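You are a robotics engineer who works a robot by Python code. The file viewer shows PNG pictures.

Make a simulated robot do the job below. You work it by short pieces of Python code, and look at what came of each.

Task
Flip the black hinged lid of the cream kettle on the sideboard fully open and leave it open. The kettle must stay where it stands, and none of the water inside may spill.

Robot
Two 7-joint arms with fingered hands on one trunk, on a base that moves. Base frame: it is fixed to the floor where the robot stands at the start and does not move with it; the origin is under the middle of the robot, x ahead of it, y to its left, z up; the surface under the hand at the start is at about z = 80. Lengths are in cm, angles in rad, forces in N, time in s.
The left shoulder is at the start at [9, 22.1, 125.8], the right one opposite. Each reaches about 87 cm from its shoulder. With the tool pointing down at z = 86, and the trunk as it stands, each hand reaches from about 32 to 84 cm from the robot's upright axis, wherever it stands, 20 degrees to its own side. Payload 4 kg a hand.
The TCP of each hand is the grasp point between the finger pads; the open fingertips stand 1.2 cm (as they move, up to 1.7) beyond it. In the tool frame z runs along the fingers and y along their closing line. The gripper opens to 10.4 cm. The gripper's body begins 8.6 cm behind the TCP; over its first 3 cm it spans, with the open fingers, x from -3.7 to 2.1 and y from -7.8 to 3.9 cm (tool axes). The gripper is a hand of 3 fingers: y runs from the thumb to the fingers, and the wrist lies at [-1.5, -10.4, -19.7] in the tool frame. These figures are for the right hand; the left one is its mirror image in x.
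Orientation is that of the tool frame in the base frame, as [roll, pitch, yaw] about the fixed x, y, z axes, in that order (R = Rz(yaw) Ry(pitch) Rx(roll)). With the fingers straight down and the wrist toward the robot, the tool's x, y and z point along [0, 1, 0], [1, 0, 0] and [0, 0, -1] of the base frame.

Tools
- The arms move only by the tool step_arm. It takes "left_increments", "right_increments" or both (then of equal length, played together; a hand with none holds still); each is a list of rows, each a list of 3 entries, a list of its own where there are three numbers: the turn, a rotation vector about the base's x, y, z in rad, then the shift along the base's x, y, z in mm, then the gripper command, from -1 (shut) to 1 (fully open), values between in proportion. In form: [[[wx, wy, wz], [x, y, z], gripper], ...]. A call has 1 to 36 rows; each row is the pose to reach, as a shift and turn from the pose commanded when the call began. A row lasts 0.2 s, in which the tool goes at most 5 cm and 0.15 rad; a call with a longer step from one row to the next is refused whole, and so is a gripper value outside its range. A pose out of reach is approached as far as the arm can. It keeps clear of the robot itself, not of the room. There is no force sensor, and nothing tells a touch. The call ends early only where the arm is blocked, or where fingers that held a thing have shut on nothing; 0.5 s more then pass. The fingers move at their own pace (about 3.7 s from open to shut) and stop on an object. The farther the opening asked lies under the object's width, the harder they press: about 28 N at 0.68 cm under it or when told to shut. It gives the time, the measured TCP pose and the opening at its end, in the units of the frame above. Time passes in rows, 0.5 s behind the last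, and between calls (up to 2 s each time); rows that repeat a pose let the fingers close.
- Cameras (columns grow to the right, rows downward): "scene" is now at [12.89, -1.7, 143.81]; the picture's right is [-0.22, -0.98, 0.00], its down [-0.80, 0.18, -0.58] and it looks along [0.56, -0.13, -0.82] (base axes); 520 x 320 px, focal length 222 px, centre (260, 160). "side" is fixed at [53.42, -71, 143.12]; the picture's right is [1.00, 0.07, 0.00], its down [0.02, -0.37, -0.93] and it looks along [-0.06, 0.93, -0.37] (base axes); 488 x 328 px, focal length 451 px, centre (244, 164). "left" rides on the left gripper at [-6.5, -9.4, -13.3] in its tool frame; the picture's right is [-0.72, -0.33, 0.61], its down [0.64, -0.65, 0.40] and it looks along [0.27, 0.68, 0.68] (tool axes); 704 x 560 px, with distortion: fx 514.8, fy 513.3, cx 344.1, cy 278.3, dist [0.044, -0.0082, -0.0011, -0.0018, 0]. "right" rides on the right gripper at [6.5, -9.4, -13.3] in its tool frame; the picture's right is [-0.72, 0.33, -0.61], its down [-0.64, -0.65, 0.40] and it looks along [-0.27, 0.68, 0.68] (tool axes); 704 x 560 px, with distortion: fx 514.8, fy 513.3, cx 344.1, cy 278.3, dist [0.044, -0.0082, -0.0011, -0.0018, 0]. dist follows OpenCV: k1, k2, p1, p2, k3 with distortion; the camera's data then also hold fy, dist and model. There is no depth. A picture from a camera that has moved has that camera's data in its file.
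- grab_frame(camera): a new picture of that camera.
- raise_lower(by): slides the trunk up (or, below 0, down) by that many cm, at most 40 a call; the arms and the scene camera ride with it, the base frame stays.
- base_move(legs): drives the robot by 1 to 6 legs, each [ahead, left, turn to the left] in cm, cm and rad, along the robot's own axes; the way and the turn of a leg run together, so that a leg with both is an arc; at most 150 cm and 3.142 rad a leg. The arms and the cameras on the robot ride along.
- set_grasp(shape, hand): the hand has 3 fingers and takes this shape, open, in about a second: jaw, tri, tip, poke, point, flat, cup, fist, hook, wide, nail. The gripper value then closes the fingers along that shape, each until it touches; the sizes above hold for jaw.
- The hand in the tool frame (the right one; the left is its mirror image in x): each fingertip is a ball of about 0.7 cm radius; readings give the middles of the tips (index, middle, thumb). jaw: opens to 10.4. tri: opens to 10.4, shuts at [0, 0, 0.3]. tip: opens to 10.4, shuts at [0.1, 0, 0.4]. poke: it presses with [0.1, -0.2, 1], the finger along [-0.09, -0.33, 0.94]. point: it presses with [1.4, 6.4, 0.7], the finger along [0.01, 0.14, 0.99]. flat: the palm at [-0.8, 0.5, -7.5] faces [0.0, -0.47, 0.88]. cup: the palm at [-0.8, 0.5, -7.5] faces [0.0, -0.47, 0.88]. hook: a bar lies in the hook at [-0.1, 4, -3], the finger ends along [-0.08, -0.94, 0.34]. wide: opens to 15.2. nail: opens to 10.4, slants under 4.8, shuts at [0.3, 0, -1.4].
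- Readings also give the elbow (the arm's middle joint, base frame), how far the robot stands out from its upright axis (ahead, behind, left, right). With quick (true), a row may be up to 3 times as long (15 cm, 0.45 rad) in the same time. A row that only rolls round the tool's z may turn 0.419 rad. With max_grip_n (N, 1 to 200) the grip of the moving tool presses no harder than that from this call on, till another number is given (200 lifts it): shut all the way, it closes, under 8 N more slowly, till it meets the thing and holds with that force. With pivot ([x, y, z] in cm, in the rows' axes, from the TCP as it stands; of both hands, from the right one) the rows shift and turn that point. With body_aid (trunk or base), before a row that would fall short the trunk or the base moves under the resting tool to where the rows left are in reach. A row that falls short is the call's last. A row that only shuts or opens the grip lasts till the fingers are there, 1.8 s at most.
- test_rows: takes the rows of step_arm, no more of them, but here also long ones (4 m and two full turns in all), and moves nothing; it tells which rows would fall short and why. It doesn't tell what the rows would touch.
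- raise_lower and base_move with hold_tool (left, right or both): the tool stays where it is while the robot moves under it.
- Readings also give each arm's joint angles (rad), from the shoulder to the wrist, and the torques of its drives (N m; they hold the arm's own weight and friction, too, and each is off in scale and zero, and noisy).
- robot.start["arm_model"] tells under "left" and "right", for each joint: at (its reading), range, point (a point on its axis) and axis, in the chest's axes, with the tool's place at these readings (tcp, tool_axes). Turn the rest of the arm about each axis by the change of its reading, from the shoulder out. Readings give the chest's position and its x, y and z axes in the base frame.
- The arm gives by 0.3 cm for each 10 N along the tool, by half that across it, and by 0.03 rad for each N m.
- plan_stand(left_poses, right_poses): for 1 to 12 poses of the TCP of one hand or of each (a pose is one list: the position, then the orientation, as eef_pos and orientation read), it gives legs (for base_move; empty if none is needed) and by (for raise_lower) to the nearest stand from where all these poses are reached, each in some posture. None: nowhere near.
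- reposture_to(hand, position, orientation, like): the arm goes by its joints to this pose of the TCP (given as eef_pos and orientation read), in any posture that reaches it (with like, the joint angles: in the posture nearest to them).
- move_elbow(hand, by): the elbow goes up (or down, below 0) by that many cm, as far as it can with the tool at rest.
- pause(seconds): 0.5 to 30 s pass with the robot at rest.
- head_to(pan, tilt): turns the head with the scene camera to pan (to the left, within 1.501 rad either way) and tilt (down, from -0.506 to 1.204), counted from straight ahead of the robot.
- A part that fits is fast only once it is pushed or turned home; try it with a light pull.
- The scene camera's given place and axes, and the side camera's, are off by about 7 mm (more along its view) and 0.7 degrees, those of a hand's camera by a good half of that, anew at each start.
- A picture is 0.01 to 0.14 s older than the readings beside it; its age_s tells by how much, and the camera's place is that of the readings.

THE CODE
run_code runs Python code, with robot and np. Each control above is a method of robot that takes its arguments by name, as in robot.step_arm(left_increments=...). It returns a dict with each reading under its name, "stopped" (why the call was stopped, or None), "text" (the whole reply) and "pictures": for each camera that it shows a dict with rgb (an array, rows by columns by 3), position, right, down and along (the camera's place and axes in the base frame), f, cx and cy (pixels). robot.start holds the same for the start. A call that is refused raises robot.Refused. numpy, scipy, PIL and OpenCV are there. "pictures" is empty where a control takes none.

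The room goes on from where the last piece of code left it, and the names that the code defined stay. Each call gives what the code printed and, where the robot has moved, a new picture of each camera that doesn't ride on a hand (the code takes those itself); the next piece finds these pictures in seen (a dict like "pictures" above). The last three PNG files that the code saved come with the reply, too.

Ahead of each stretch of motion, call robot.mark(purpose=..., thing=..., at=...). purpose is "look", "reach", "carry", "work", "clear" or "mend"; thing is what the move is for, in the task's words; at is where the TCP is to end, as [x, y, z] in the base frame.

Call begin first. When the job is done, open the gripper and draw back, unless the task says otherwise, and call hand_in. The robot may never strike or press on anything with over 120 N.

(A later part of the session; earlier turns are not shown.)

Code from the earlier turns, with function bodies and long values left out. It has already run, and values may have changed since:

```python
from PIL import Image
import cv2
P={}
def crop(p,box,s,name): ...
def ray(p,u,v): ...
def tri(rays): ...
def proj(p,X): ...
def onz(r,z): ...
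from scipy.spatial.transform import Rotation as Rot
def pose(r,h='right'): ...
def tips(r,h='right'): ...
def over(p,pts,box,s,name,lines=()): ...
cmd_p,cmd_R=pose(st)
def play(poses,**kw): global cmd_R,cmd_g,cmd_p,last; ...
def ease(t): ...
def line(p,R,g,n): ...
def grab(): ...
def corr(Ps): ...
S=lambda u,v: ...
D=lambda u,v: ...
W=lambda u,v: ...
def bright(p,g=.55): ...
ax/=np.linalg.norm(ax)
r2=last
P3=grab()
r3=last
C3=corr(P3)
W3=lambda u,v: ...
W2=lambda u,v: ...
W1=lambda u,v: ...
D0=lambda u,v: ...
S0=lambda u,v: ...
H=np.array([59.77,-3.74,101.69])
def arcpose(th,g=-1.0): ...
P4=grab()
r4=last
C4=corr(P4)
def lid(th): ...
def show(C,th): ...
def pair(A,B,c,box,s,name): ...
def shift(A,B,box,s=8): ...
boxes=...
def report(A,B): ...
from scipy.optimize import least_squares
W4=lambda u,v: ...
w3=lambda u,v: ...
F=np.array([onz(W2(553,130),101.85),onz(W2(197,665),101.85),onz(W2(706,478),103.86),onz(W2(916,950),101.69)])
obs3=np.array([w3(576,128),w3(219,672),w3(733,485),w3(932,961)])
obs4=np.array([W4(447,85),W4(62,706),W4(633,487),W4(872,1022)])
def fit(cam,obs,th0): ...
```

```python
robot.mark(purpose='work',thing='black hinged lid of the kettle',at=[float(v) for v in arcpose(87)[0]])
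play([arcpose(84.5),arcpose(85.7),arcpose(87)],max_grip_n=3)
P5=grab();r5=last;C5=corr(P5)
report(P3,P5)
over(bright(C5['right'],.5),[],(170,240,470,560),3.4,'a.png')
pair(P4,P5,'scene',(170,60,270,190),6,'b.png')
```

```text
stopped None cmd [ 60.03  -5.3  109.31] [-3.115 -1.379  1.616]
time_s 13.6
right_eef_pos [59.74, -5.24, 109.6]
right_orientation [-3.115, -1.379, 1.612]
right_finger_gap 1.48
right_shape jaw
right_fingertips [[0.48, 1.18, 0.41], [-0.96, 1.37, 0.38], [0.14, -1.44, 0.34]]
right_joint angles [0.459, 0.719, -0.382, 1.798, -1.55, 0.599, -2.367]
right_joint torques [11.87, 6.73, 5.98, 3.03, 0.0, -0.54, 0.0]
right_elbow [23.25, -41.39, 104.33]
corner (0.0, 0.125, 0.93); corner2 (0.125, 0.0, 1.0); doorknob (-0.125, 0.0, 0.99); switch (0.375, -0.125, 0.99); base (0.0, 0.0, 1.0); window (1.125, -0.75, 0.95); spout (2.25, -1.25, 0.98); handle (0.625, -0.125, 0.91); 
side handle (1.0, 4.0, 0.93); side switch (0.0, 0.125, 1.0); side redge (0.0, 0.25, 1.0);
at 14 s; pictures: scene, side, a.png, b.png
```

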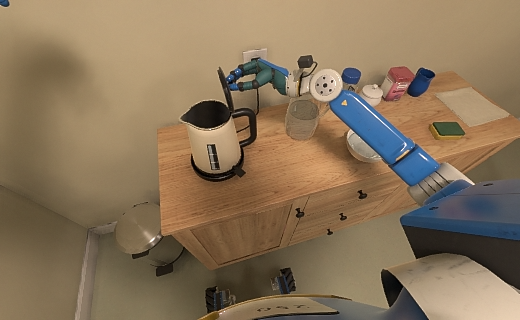

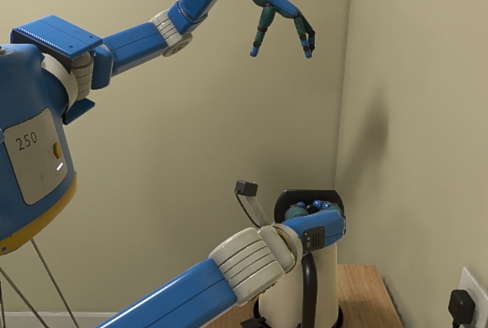

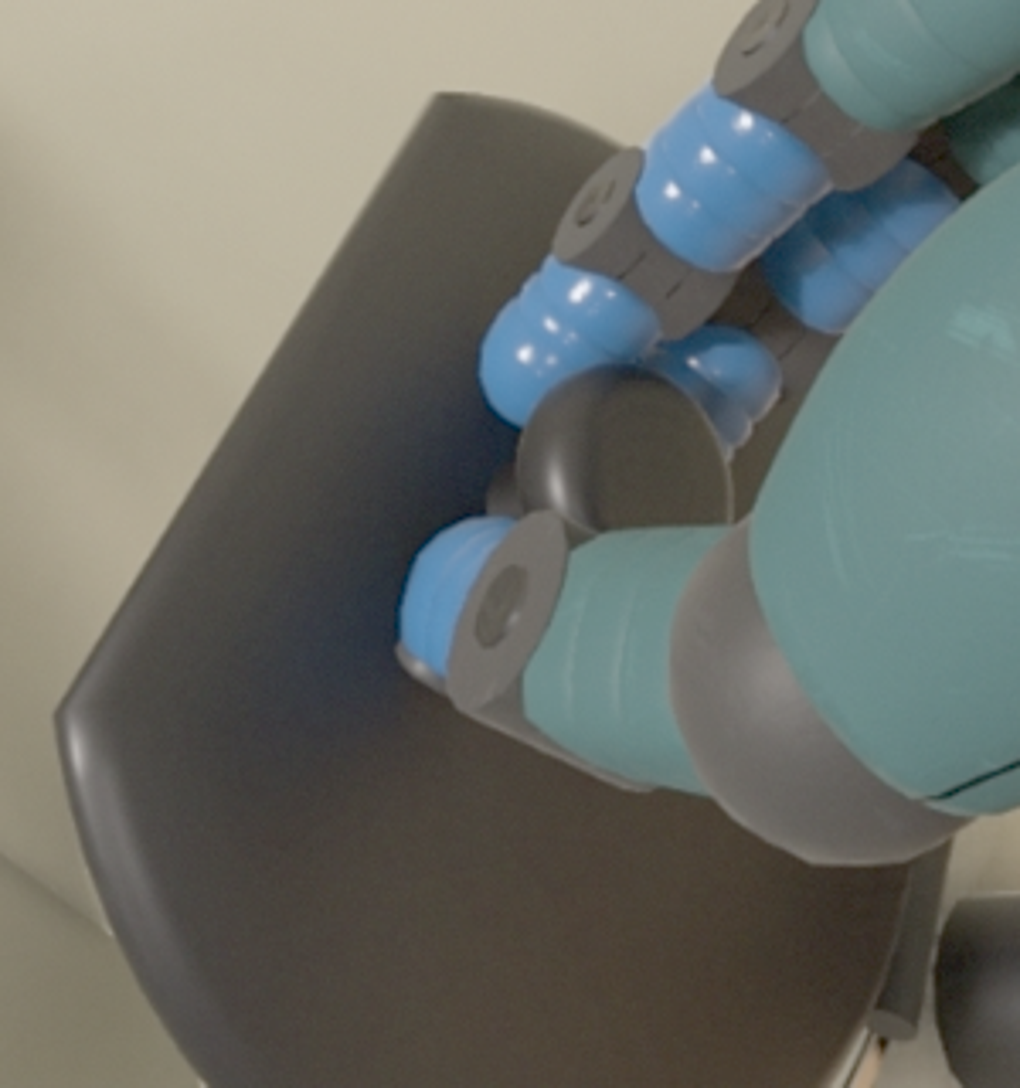

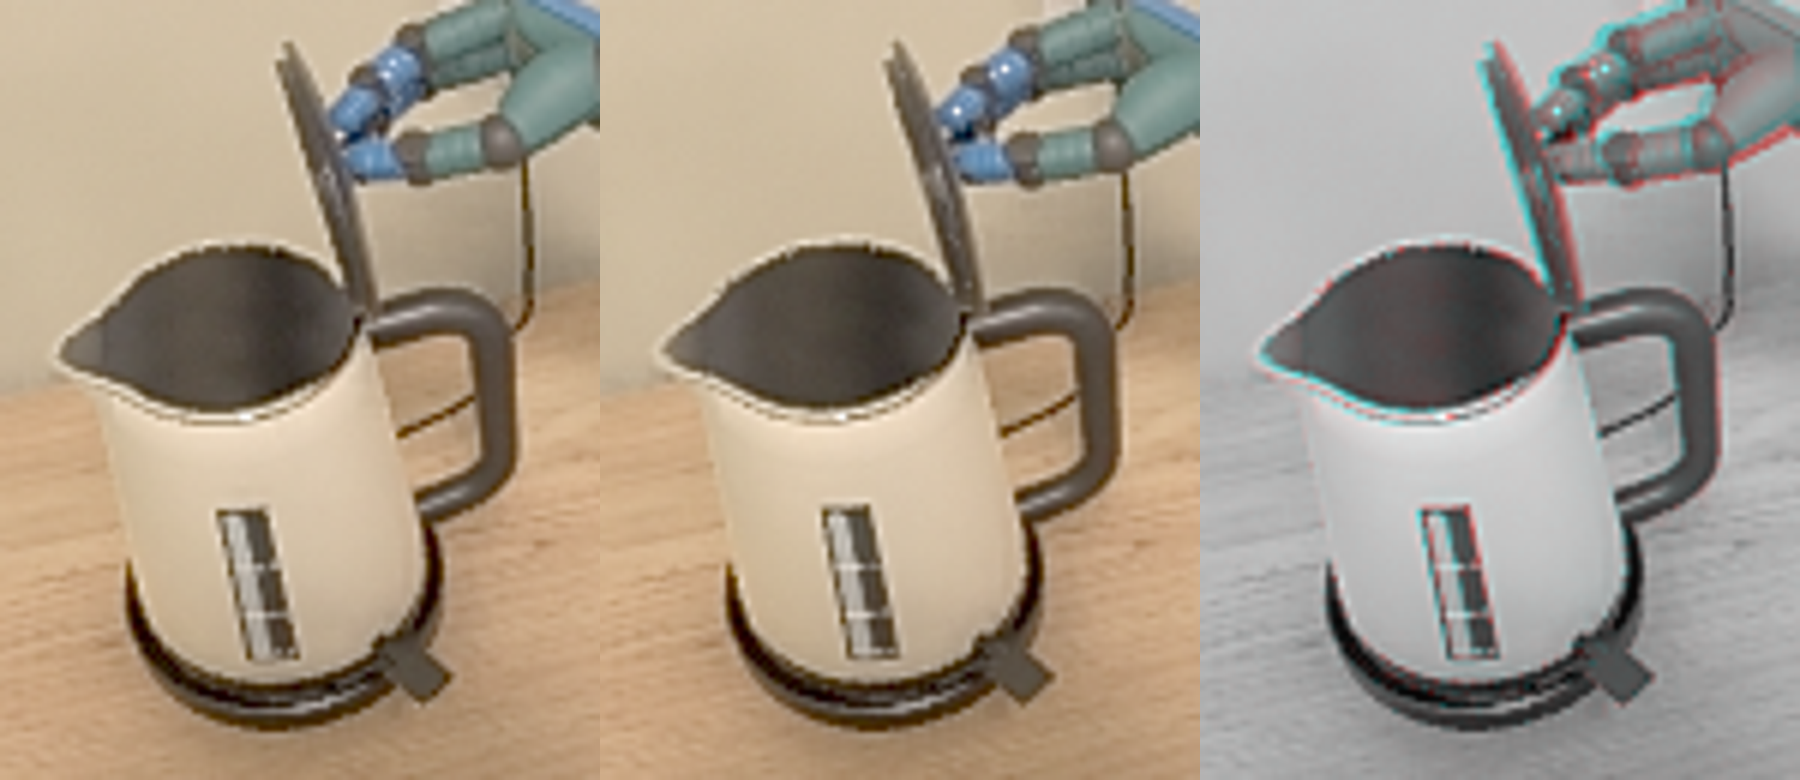

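```python
obs5=np.array([W4(434,94),W4(54,715),W4(624,485),W4(892,1024)])
fit(C5['right'],obs5,85)
robot.mark(purpose='clear',thing='knob of the kettle lid',at=[float(v) for v in arcpose(82.7)[0]])
play([arcpose(85.5),arcpose(83.7),arcpose(82.7),arcpose(82.7,-0.62),arcpose(82.7,-0.2)])
P6=grab();r6=last;C6=corr(P6)
report(P3,P6)
over(bright(C6['right'],.5),[],(150,240,450,560),3.4,'a.png')
pair(P4,P6,'scene',(170,60,270,190),6,'b.png')
```

```text
angle, hinge shift [83.86  0.25 -0.86 -0.31] res [ 0.5  0.6 -0.4 -0.6  0.1 -0.4 -0.1  0.9  1.2] sd [0.35 0.04 0.06 0.04]
stopped None cmd [ 59.99  -4.72 109.41] [-3.123 -1.304  1.623]
time_s 16.2
right_eef_pos [59.68, -4.77, 109.59]
right_orientation [-3.124, -1.308, 1.62]
right_finger_gap 4.17
right_shape jaw
right_fingertips [[0.54, 2.7, 0.32], [-1.11, 2.83, 0.38], [0.01, -2.92, 0.36]]
right_joint angles [0.499, 0.752, -0.421, 1.822, -1.646, 0.613, -2.274]
right_joint torques [13.88, 5.73, 5.8, 3.99, 0.15, -0.72, 0.09]
right_elbow [24.61, -41.83, 105.05]
corner (0.0, 0.125, 0.93); corner2 (0.0, 0.0, 1.0); doorknob (-0.25, 0.0, 0.99); switch (-0.125, 0.125, 0.99); base (-0.125, 0.125, 0.99); window (-0.125, 0.125, 0.99); spout (-0.125, 0.25, 0.98); handle (-0.25, 0.125, 0.94); 
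side handle (0.125, 0.25, 0.95); side switch (0.0, 0.125, 1.0); side redge (0.0, 0.125, 1.0);
at 16 s; pictures: scene, side, a.png, b.png
```

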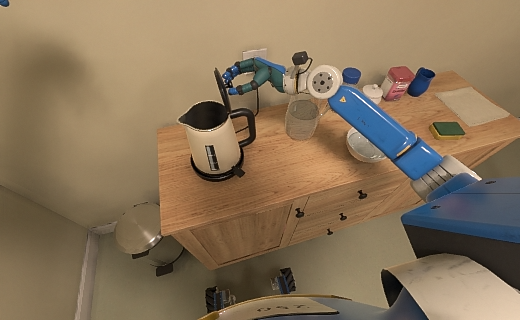

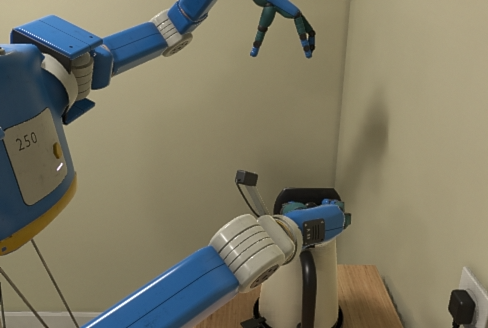

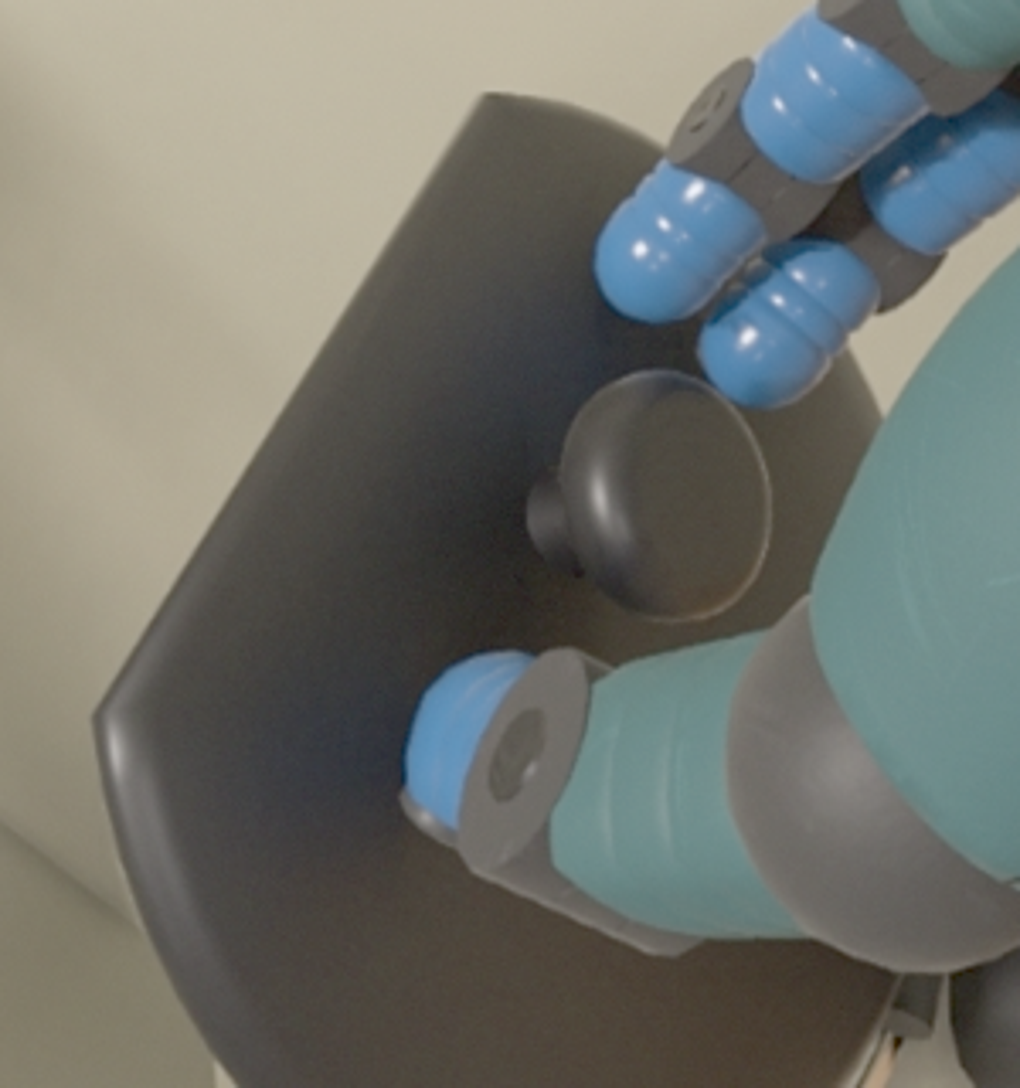

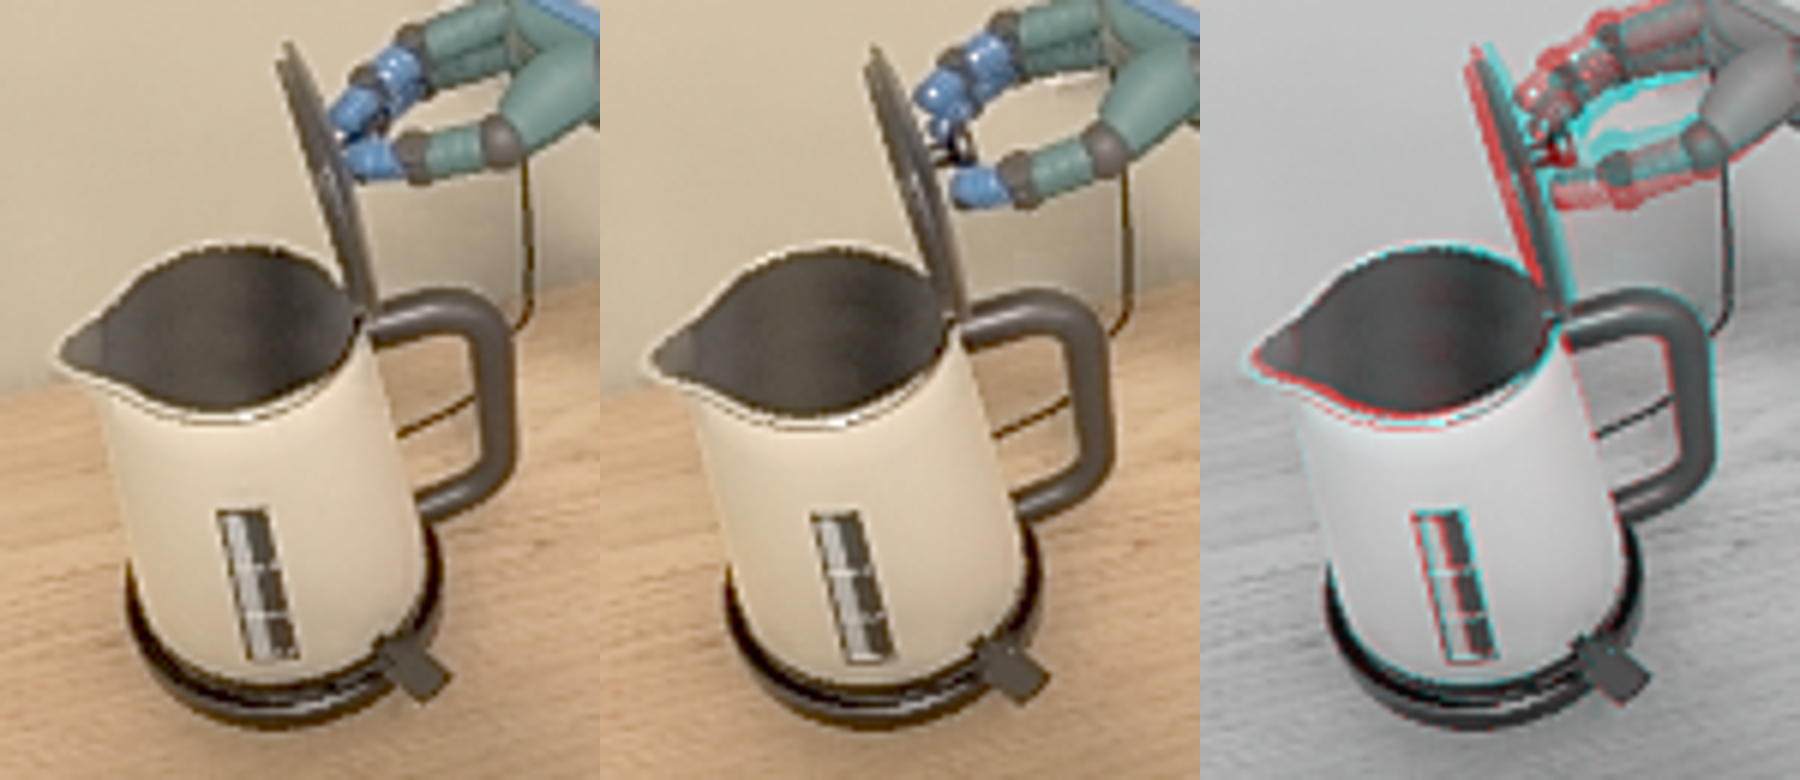

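```python
W6=lambda u,v:(150+u/3.4-.5,240+v/3.4-.5)
x6=fit(C6['right'],np.array([W6(483,94),W6(93,718),W6(665,495),W6(909,1023)]),82)
```

```text
angle, hinge shift [ 8.227e+01  3.000e-02 -3.300e-01 -2.200e-01] res [ 0.3  0.9 -0.1 -1.1  0.  -0.6 -0.2  1.4  0.1] sd [0.35 0.04 0.06 0.04]
at 16 s; pictures: none, as the robot has not moved
```

```python
back=-cmd_R.apply([0,0,1]);a=cmd_p.copy();n=10
path=[(a+back*9*ease(i/n)+np.array([-3,0,6])*ease(i/n)**2,cmd_R,-0.2+1.2*i/n) for i in range(1,n+1)]
path=[(p,R,min(g,1.0)) for p,R,g in path]
robot.mark(purpose='clear',thing='black hinged lid of the kettle',at=[float(v) for v in path[-1][0]])
play(path)
P7=grab();C7=corr(P7)
report(P,P7)
print('lid',shift(P6['scene']['rgb'],P7['scene']['rgb'],(211,64,221,84)))
show(C7,82)
pair(P,P7,'scene',(140,40,470,200),2,'c.png')
```

```text
stopped None cmd [ 57.61 -13.37 117.79] [-3.123 -1.304  1.623]
time_s 18.7
right_eef_pos [57.32, -13.4, 117.9]
right_orientation [-3.124, -1.308, 1.62]
right_finger_gap 10.38
right_shape jaw
right_fingertips [[0.63, 5.77, 0.28], [-1.1, 5.89, 0.38], [-0.03, -5.9, 0.18]]
right_joint angles [0.449, 0.965, -0.187, 1.918, -1.401, 0.752, -2.278]
right_joint torques [11.89, 8.61, 6.46, 2.75, 0.33, -0.7, 0.01]
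right_elbow [21.68, -47.38, 109.63]
corner (0.125, 0.125, 0.98); corner2 (0.0, 0.0, 1.0); doorknob (0.0, 0.0, 1.0); switch (0.25, 0.125, 1.0); base (0.125, 0.0, 0.99); window (0.125, 0.0, 0.99); spout (0.25, 0.125, 0.98); handle (0.0, 0.125, 1.0); 
side handle (0.125, 0.25, 0.98); side switch (0.0, 0.125, 1.0); side redge (0.0, 0.125, 1.0); 
lid (-0.125, 0.125, 0.99)
at 19 s; pictures: scene, side, a.png, b.png, c.png
```

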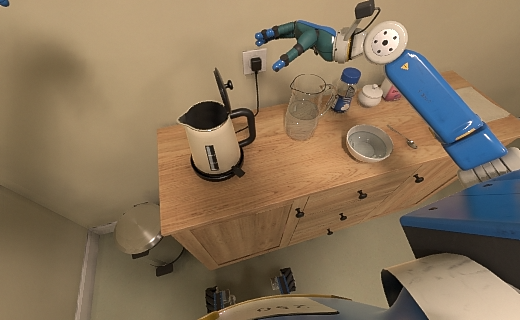

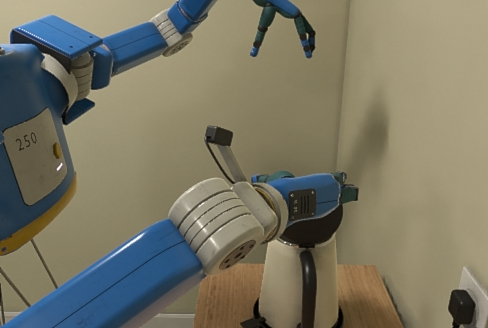

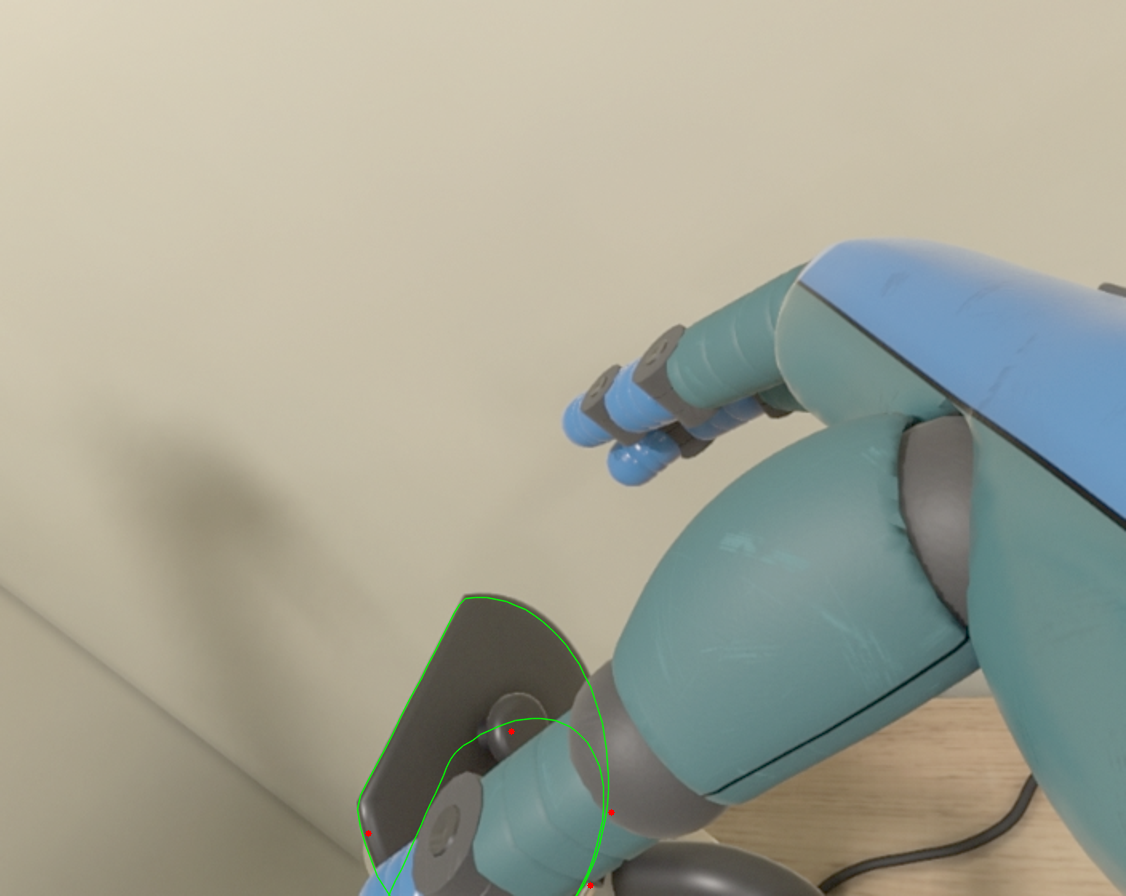

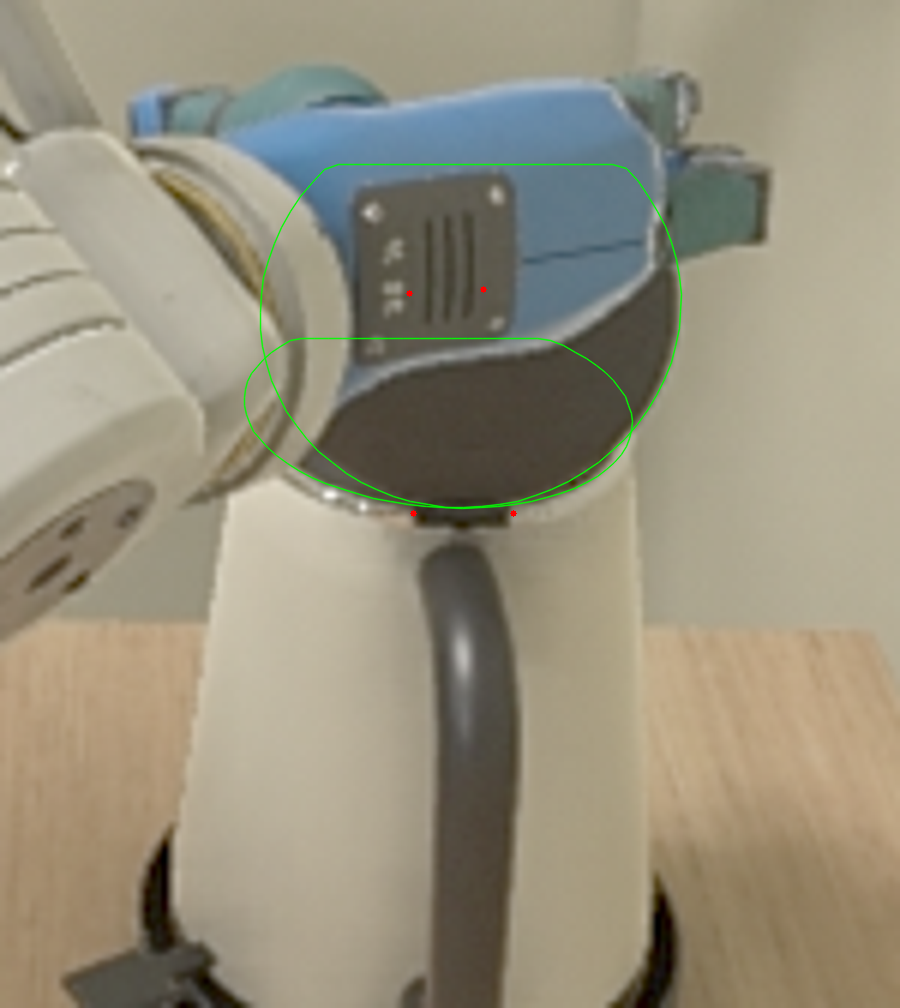

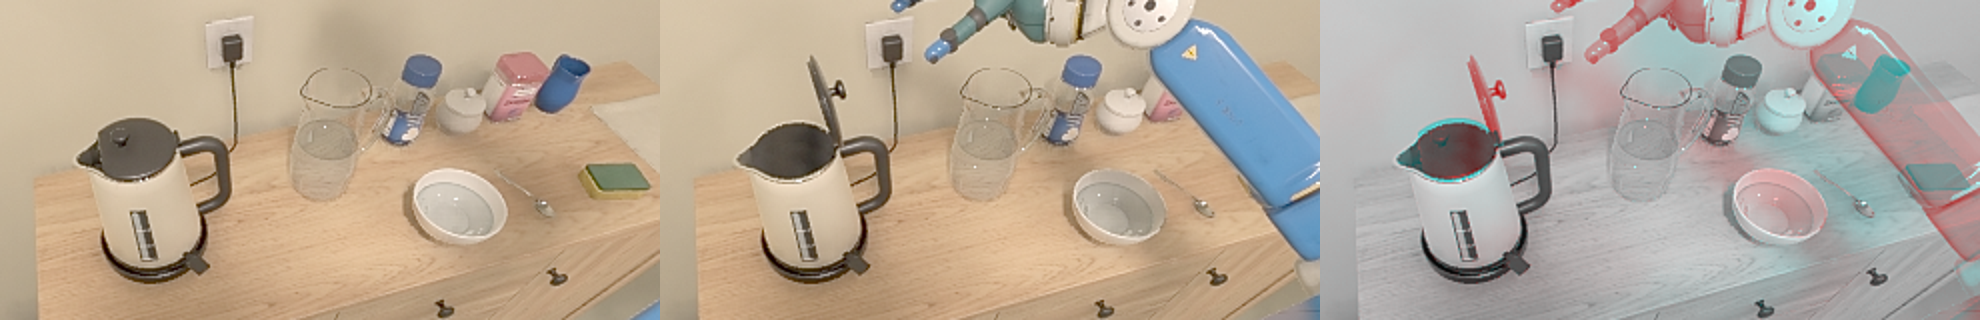

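Request:
hand_in()

```text
Handed in.
```

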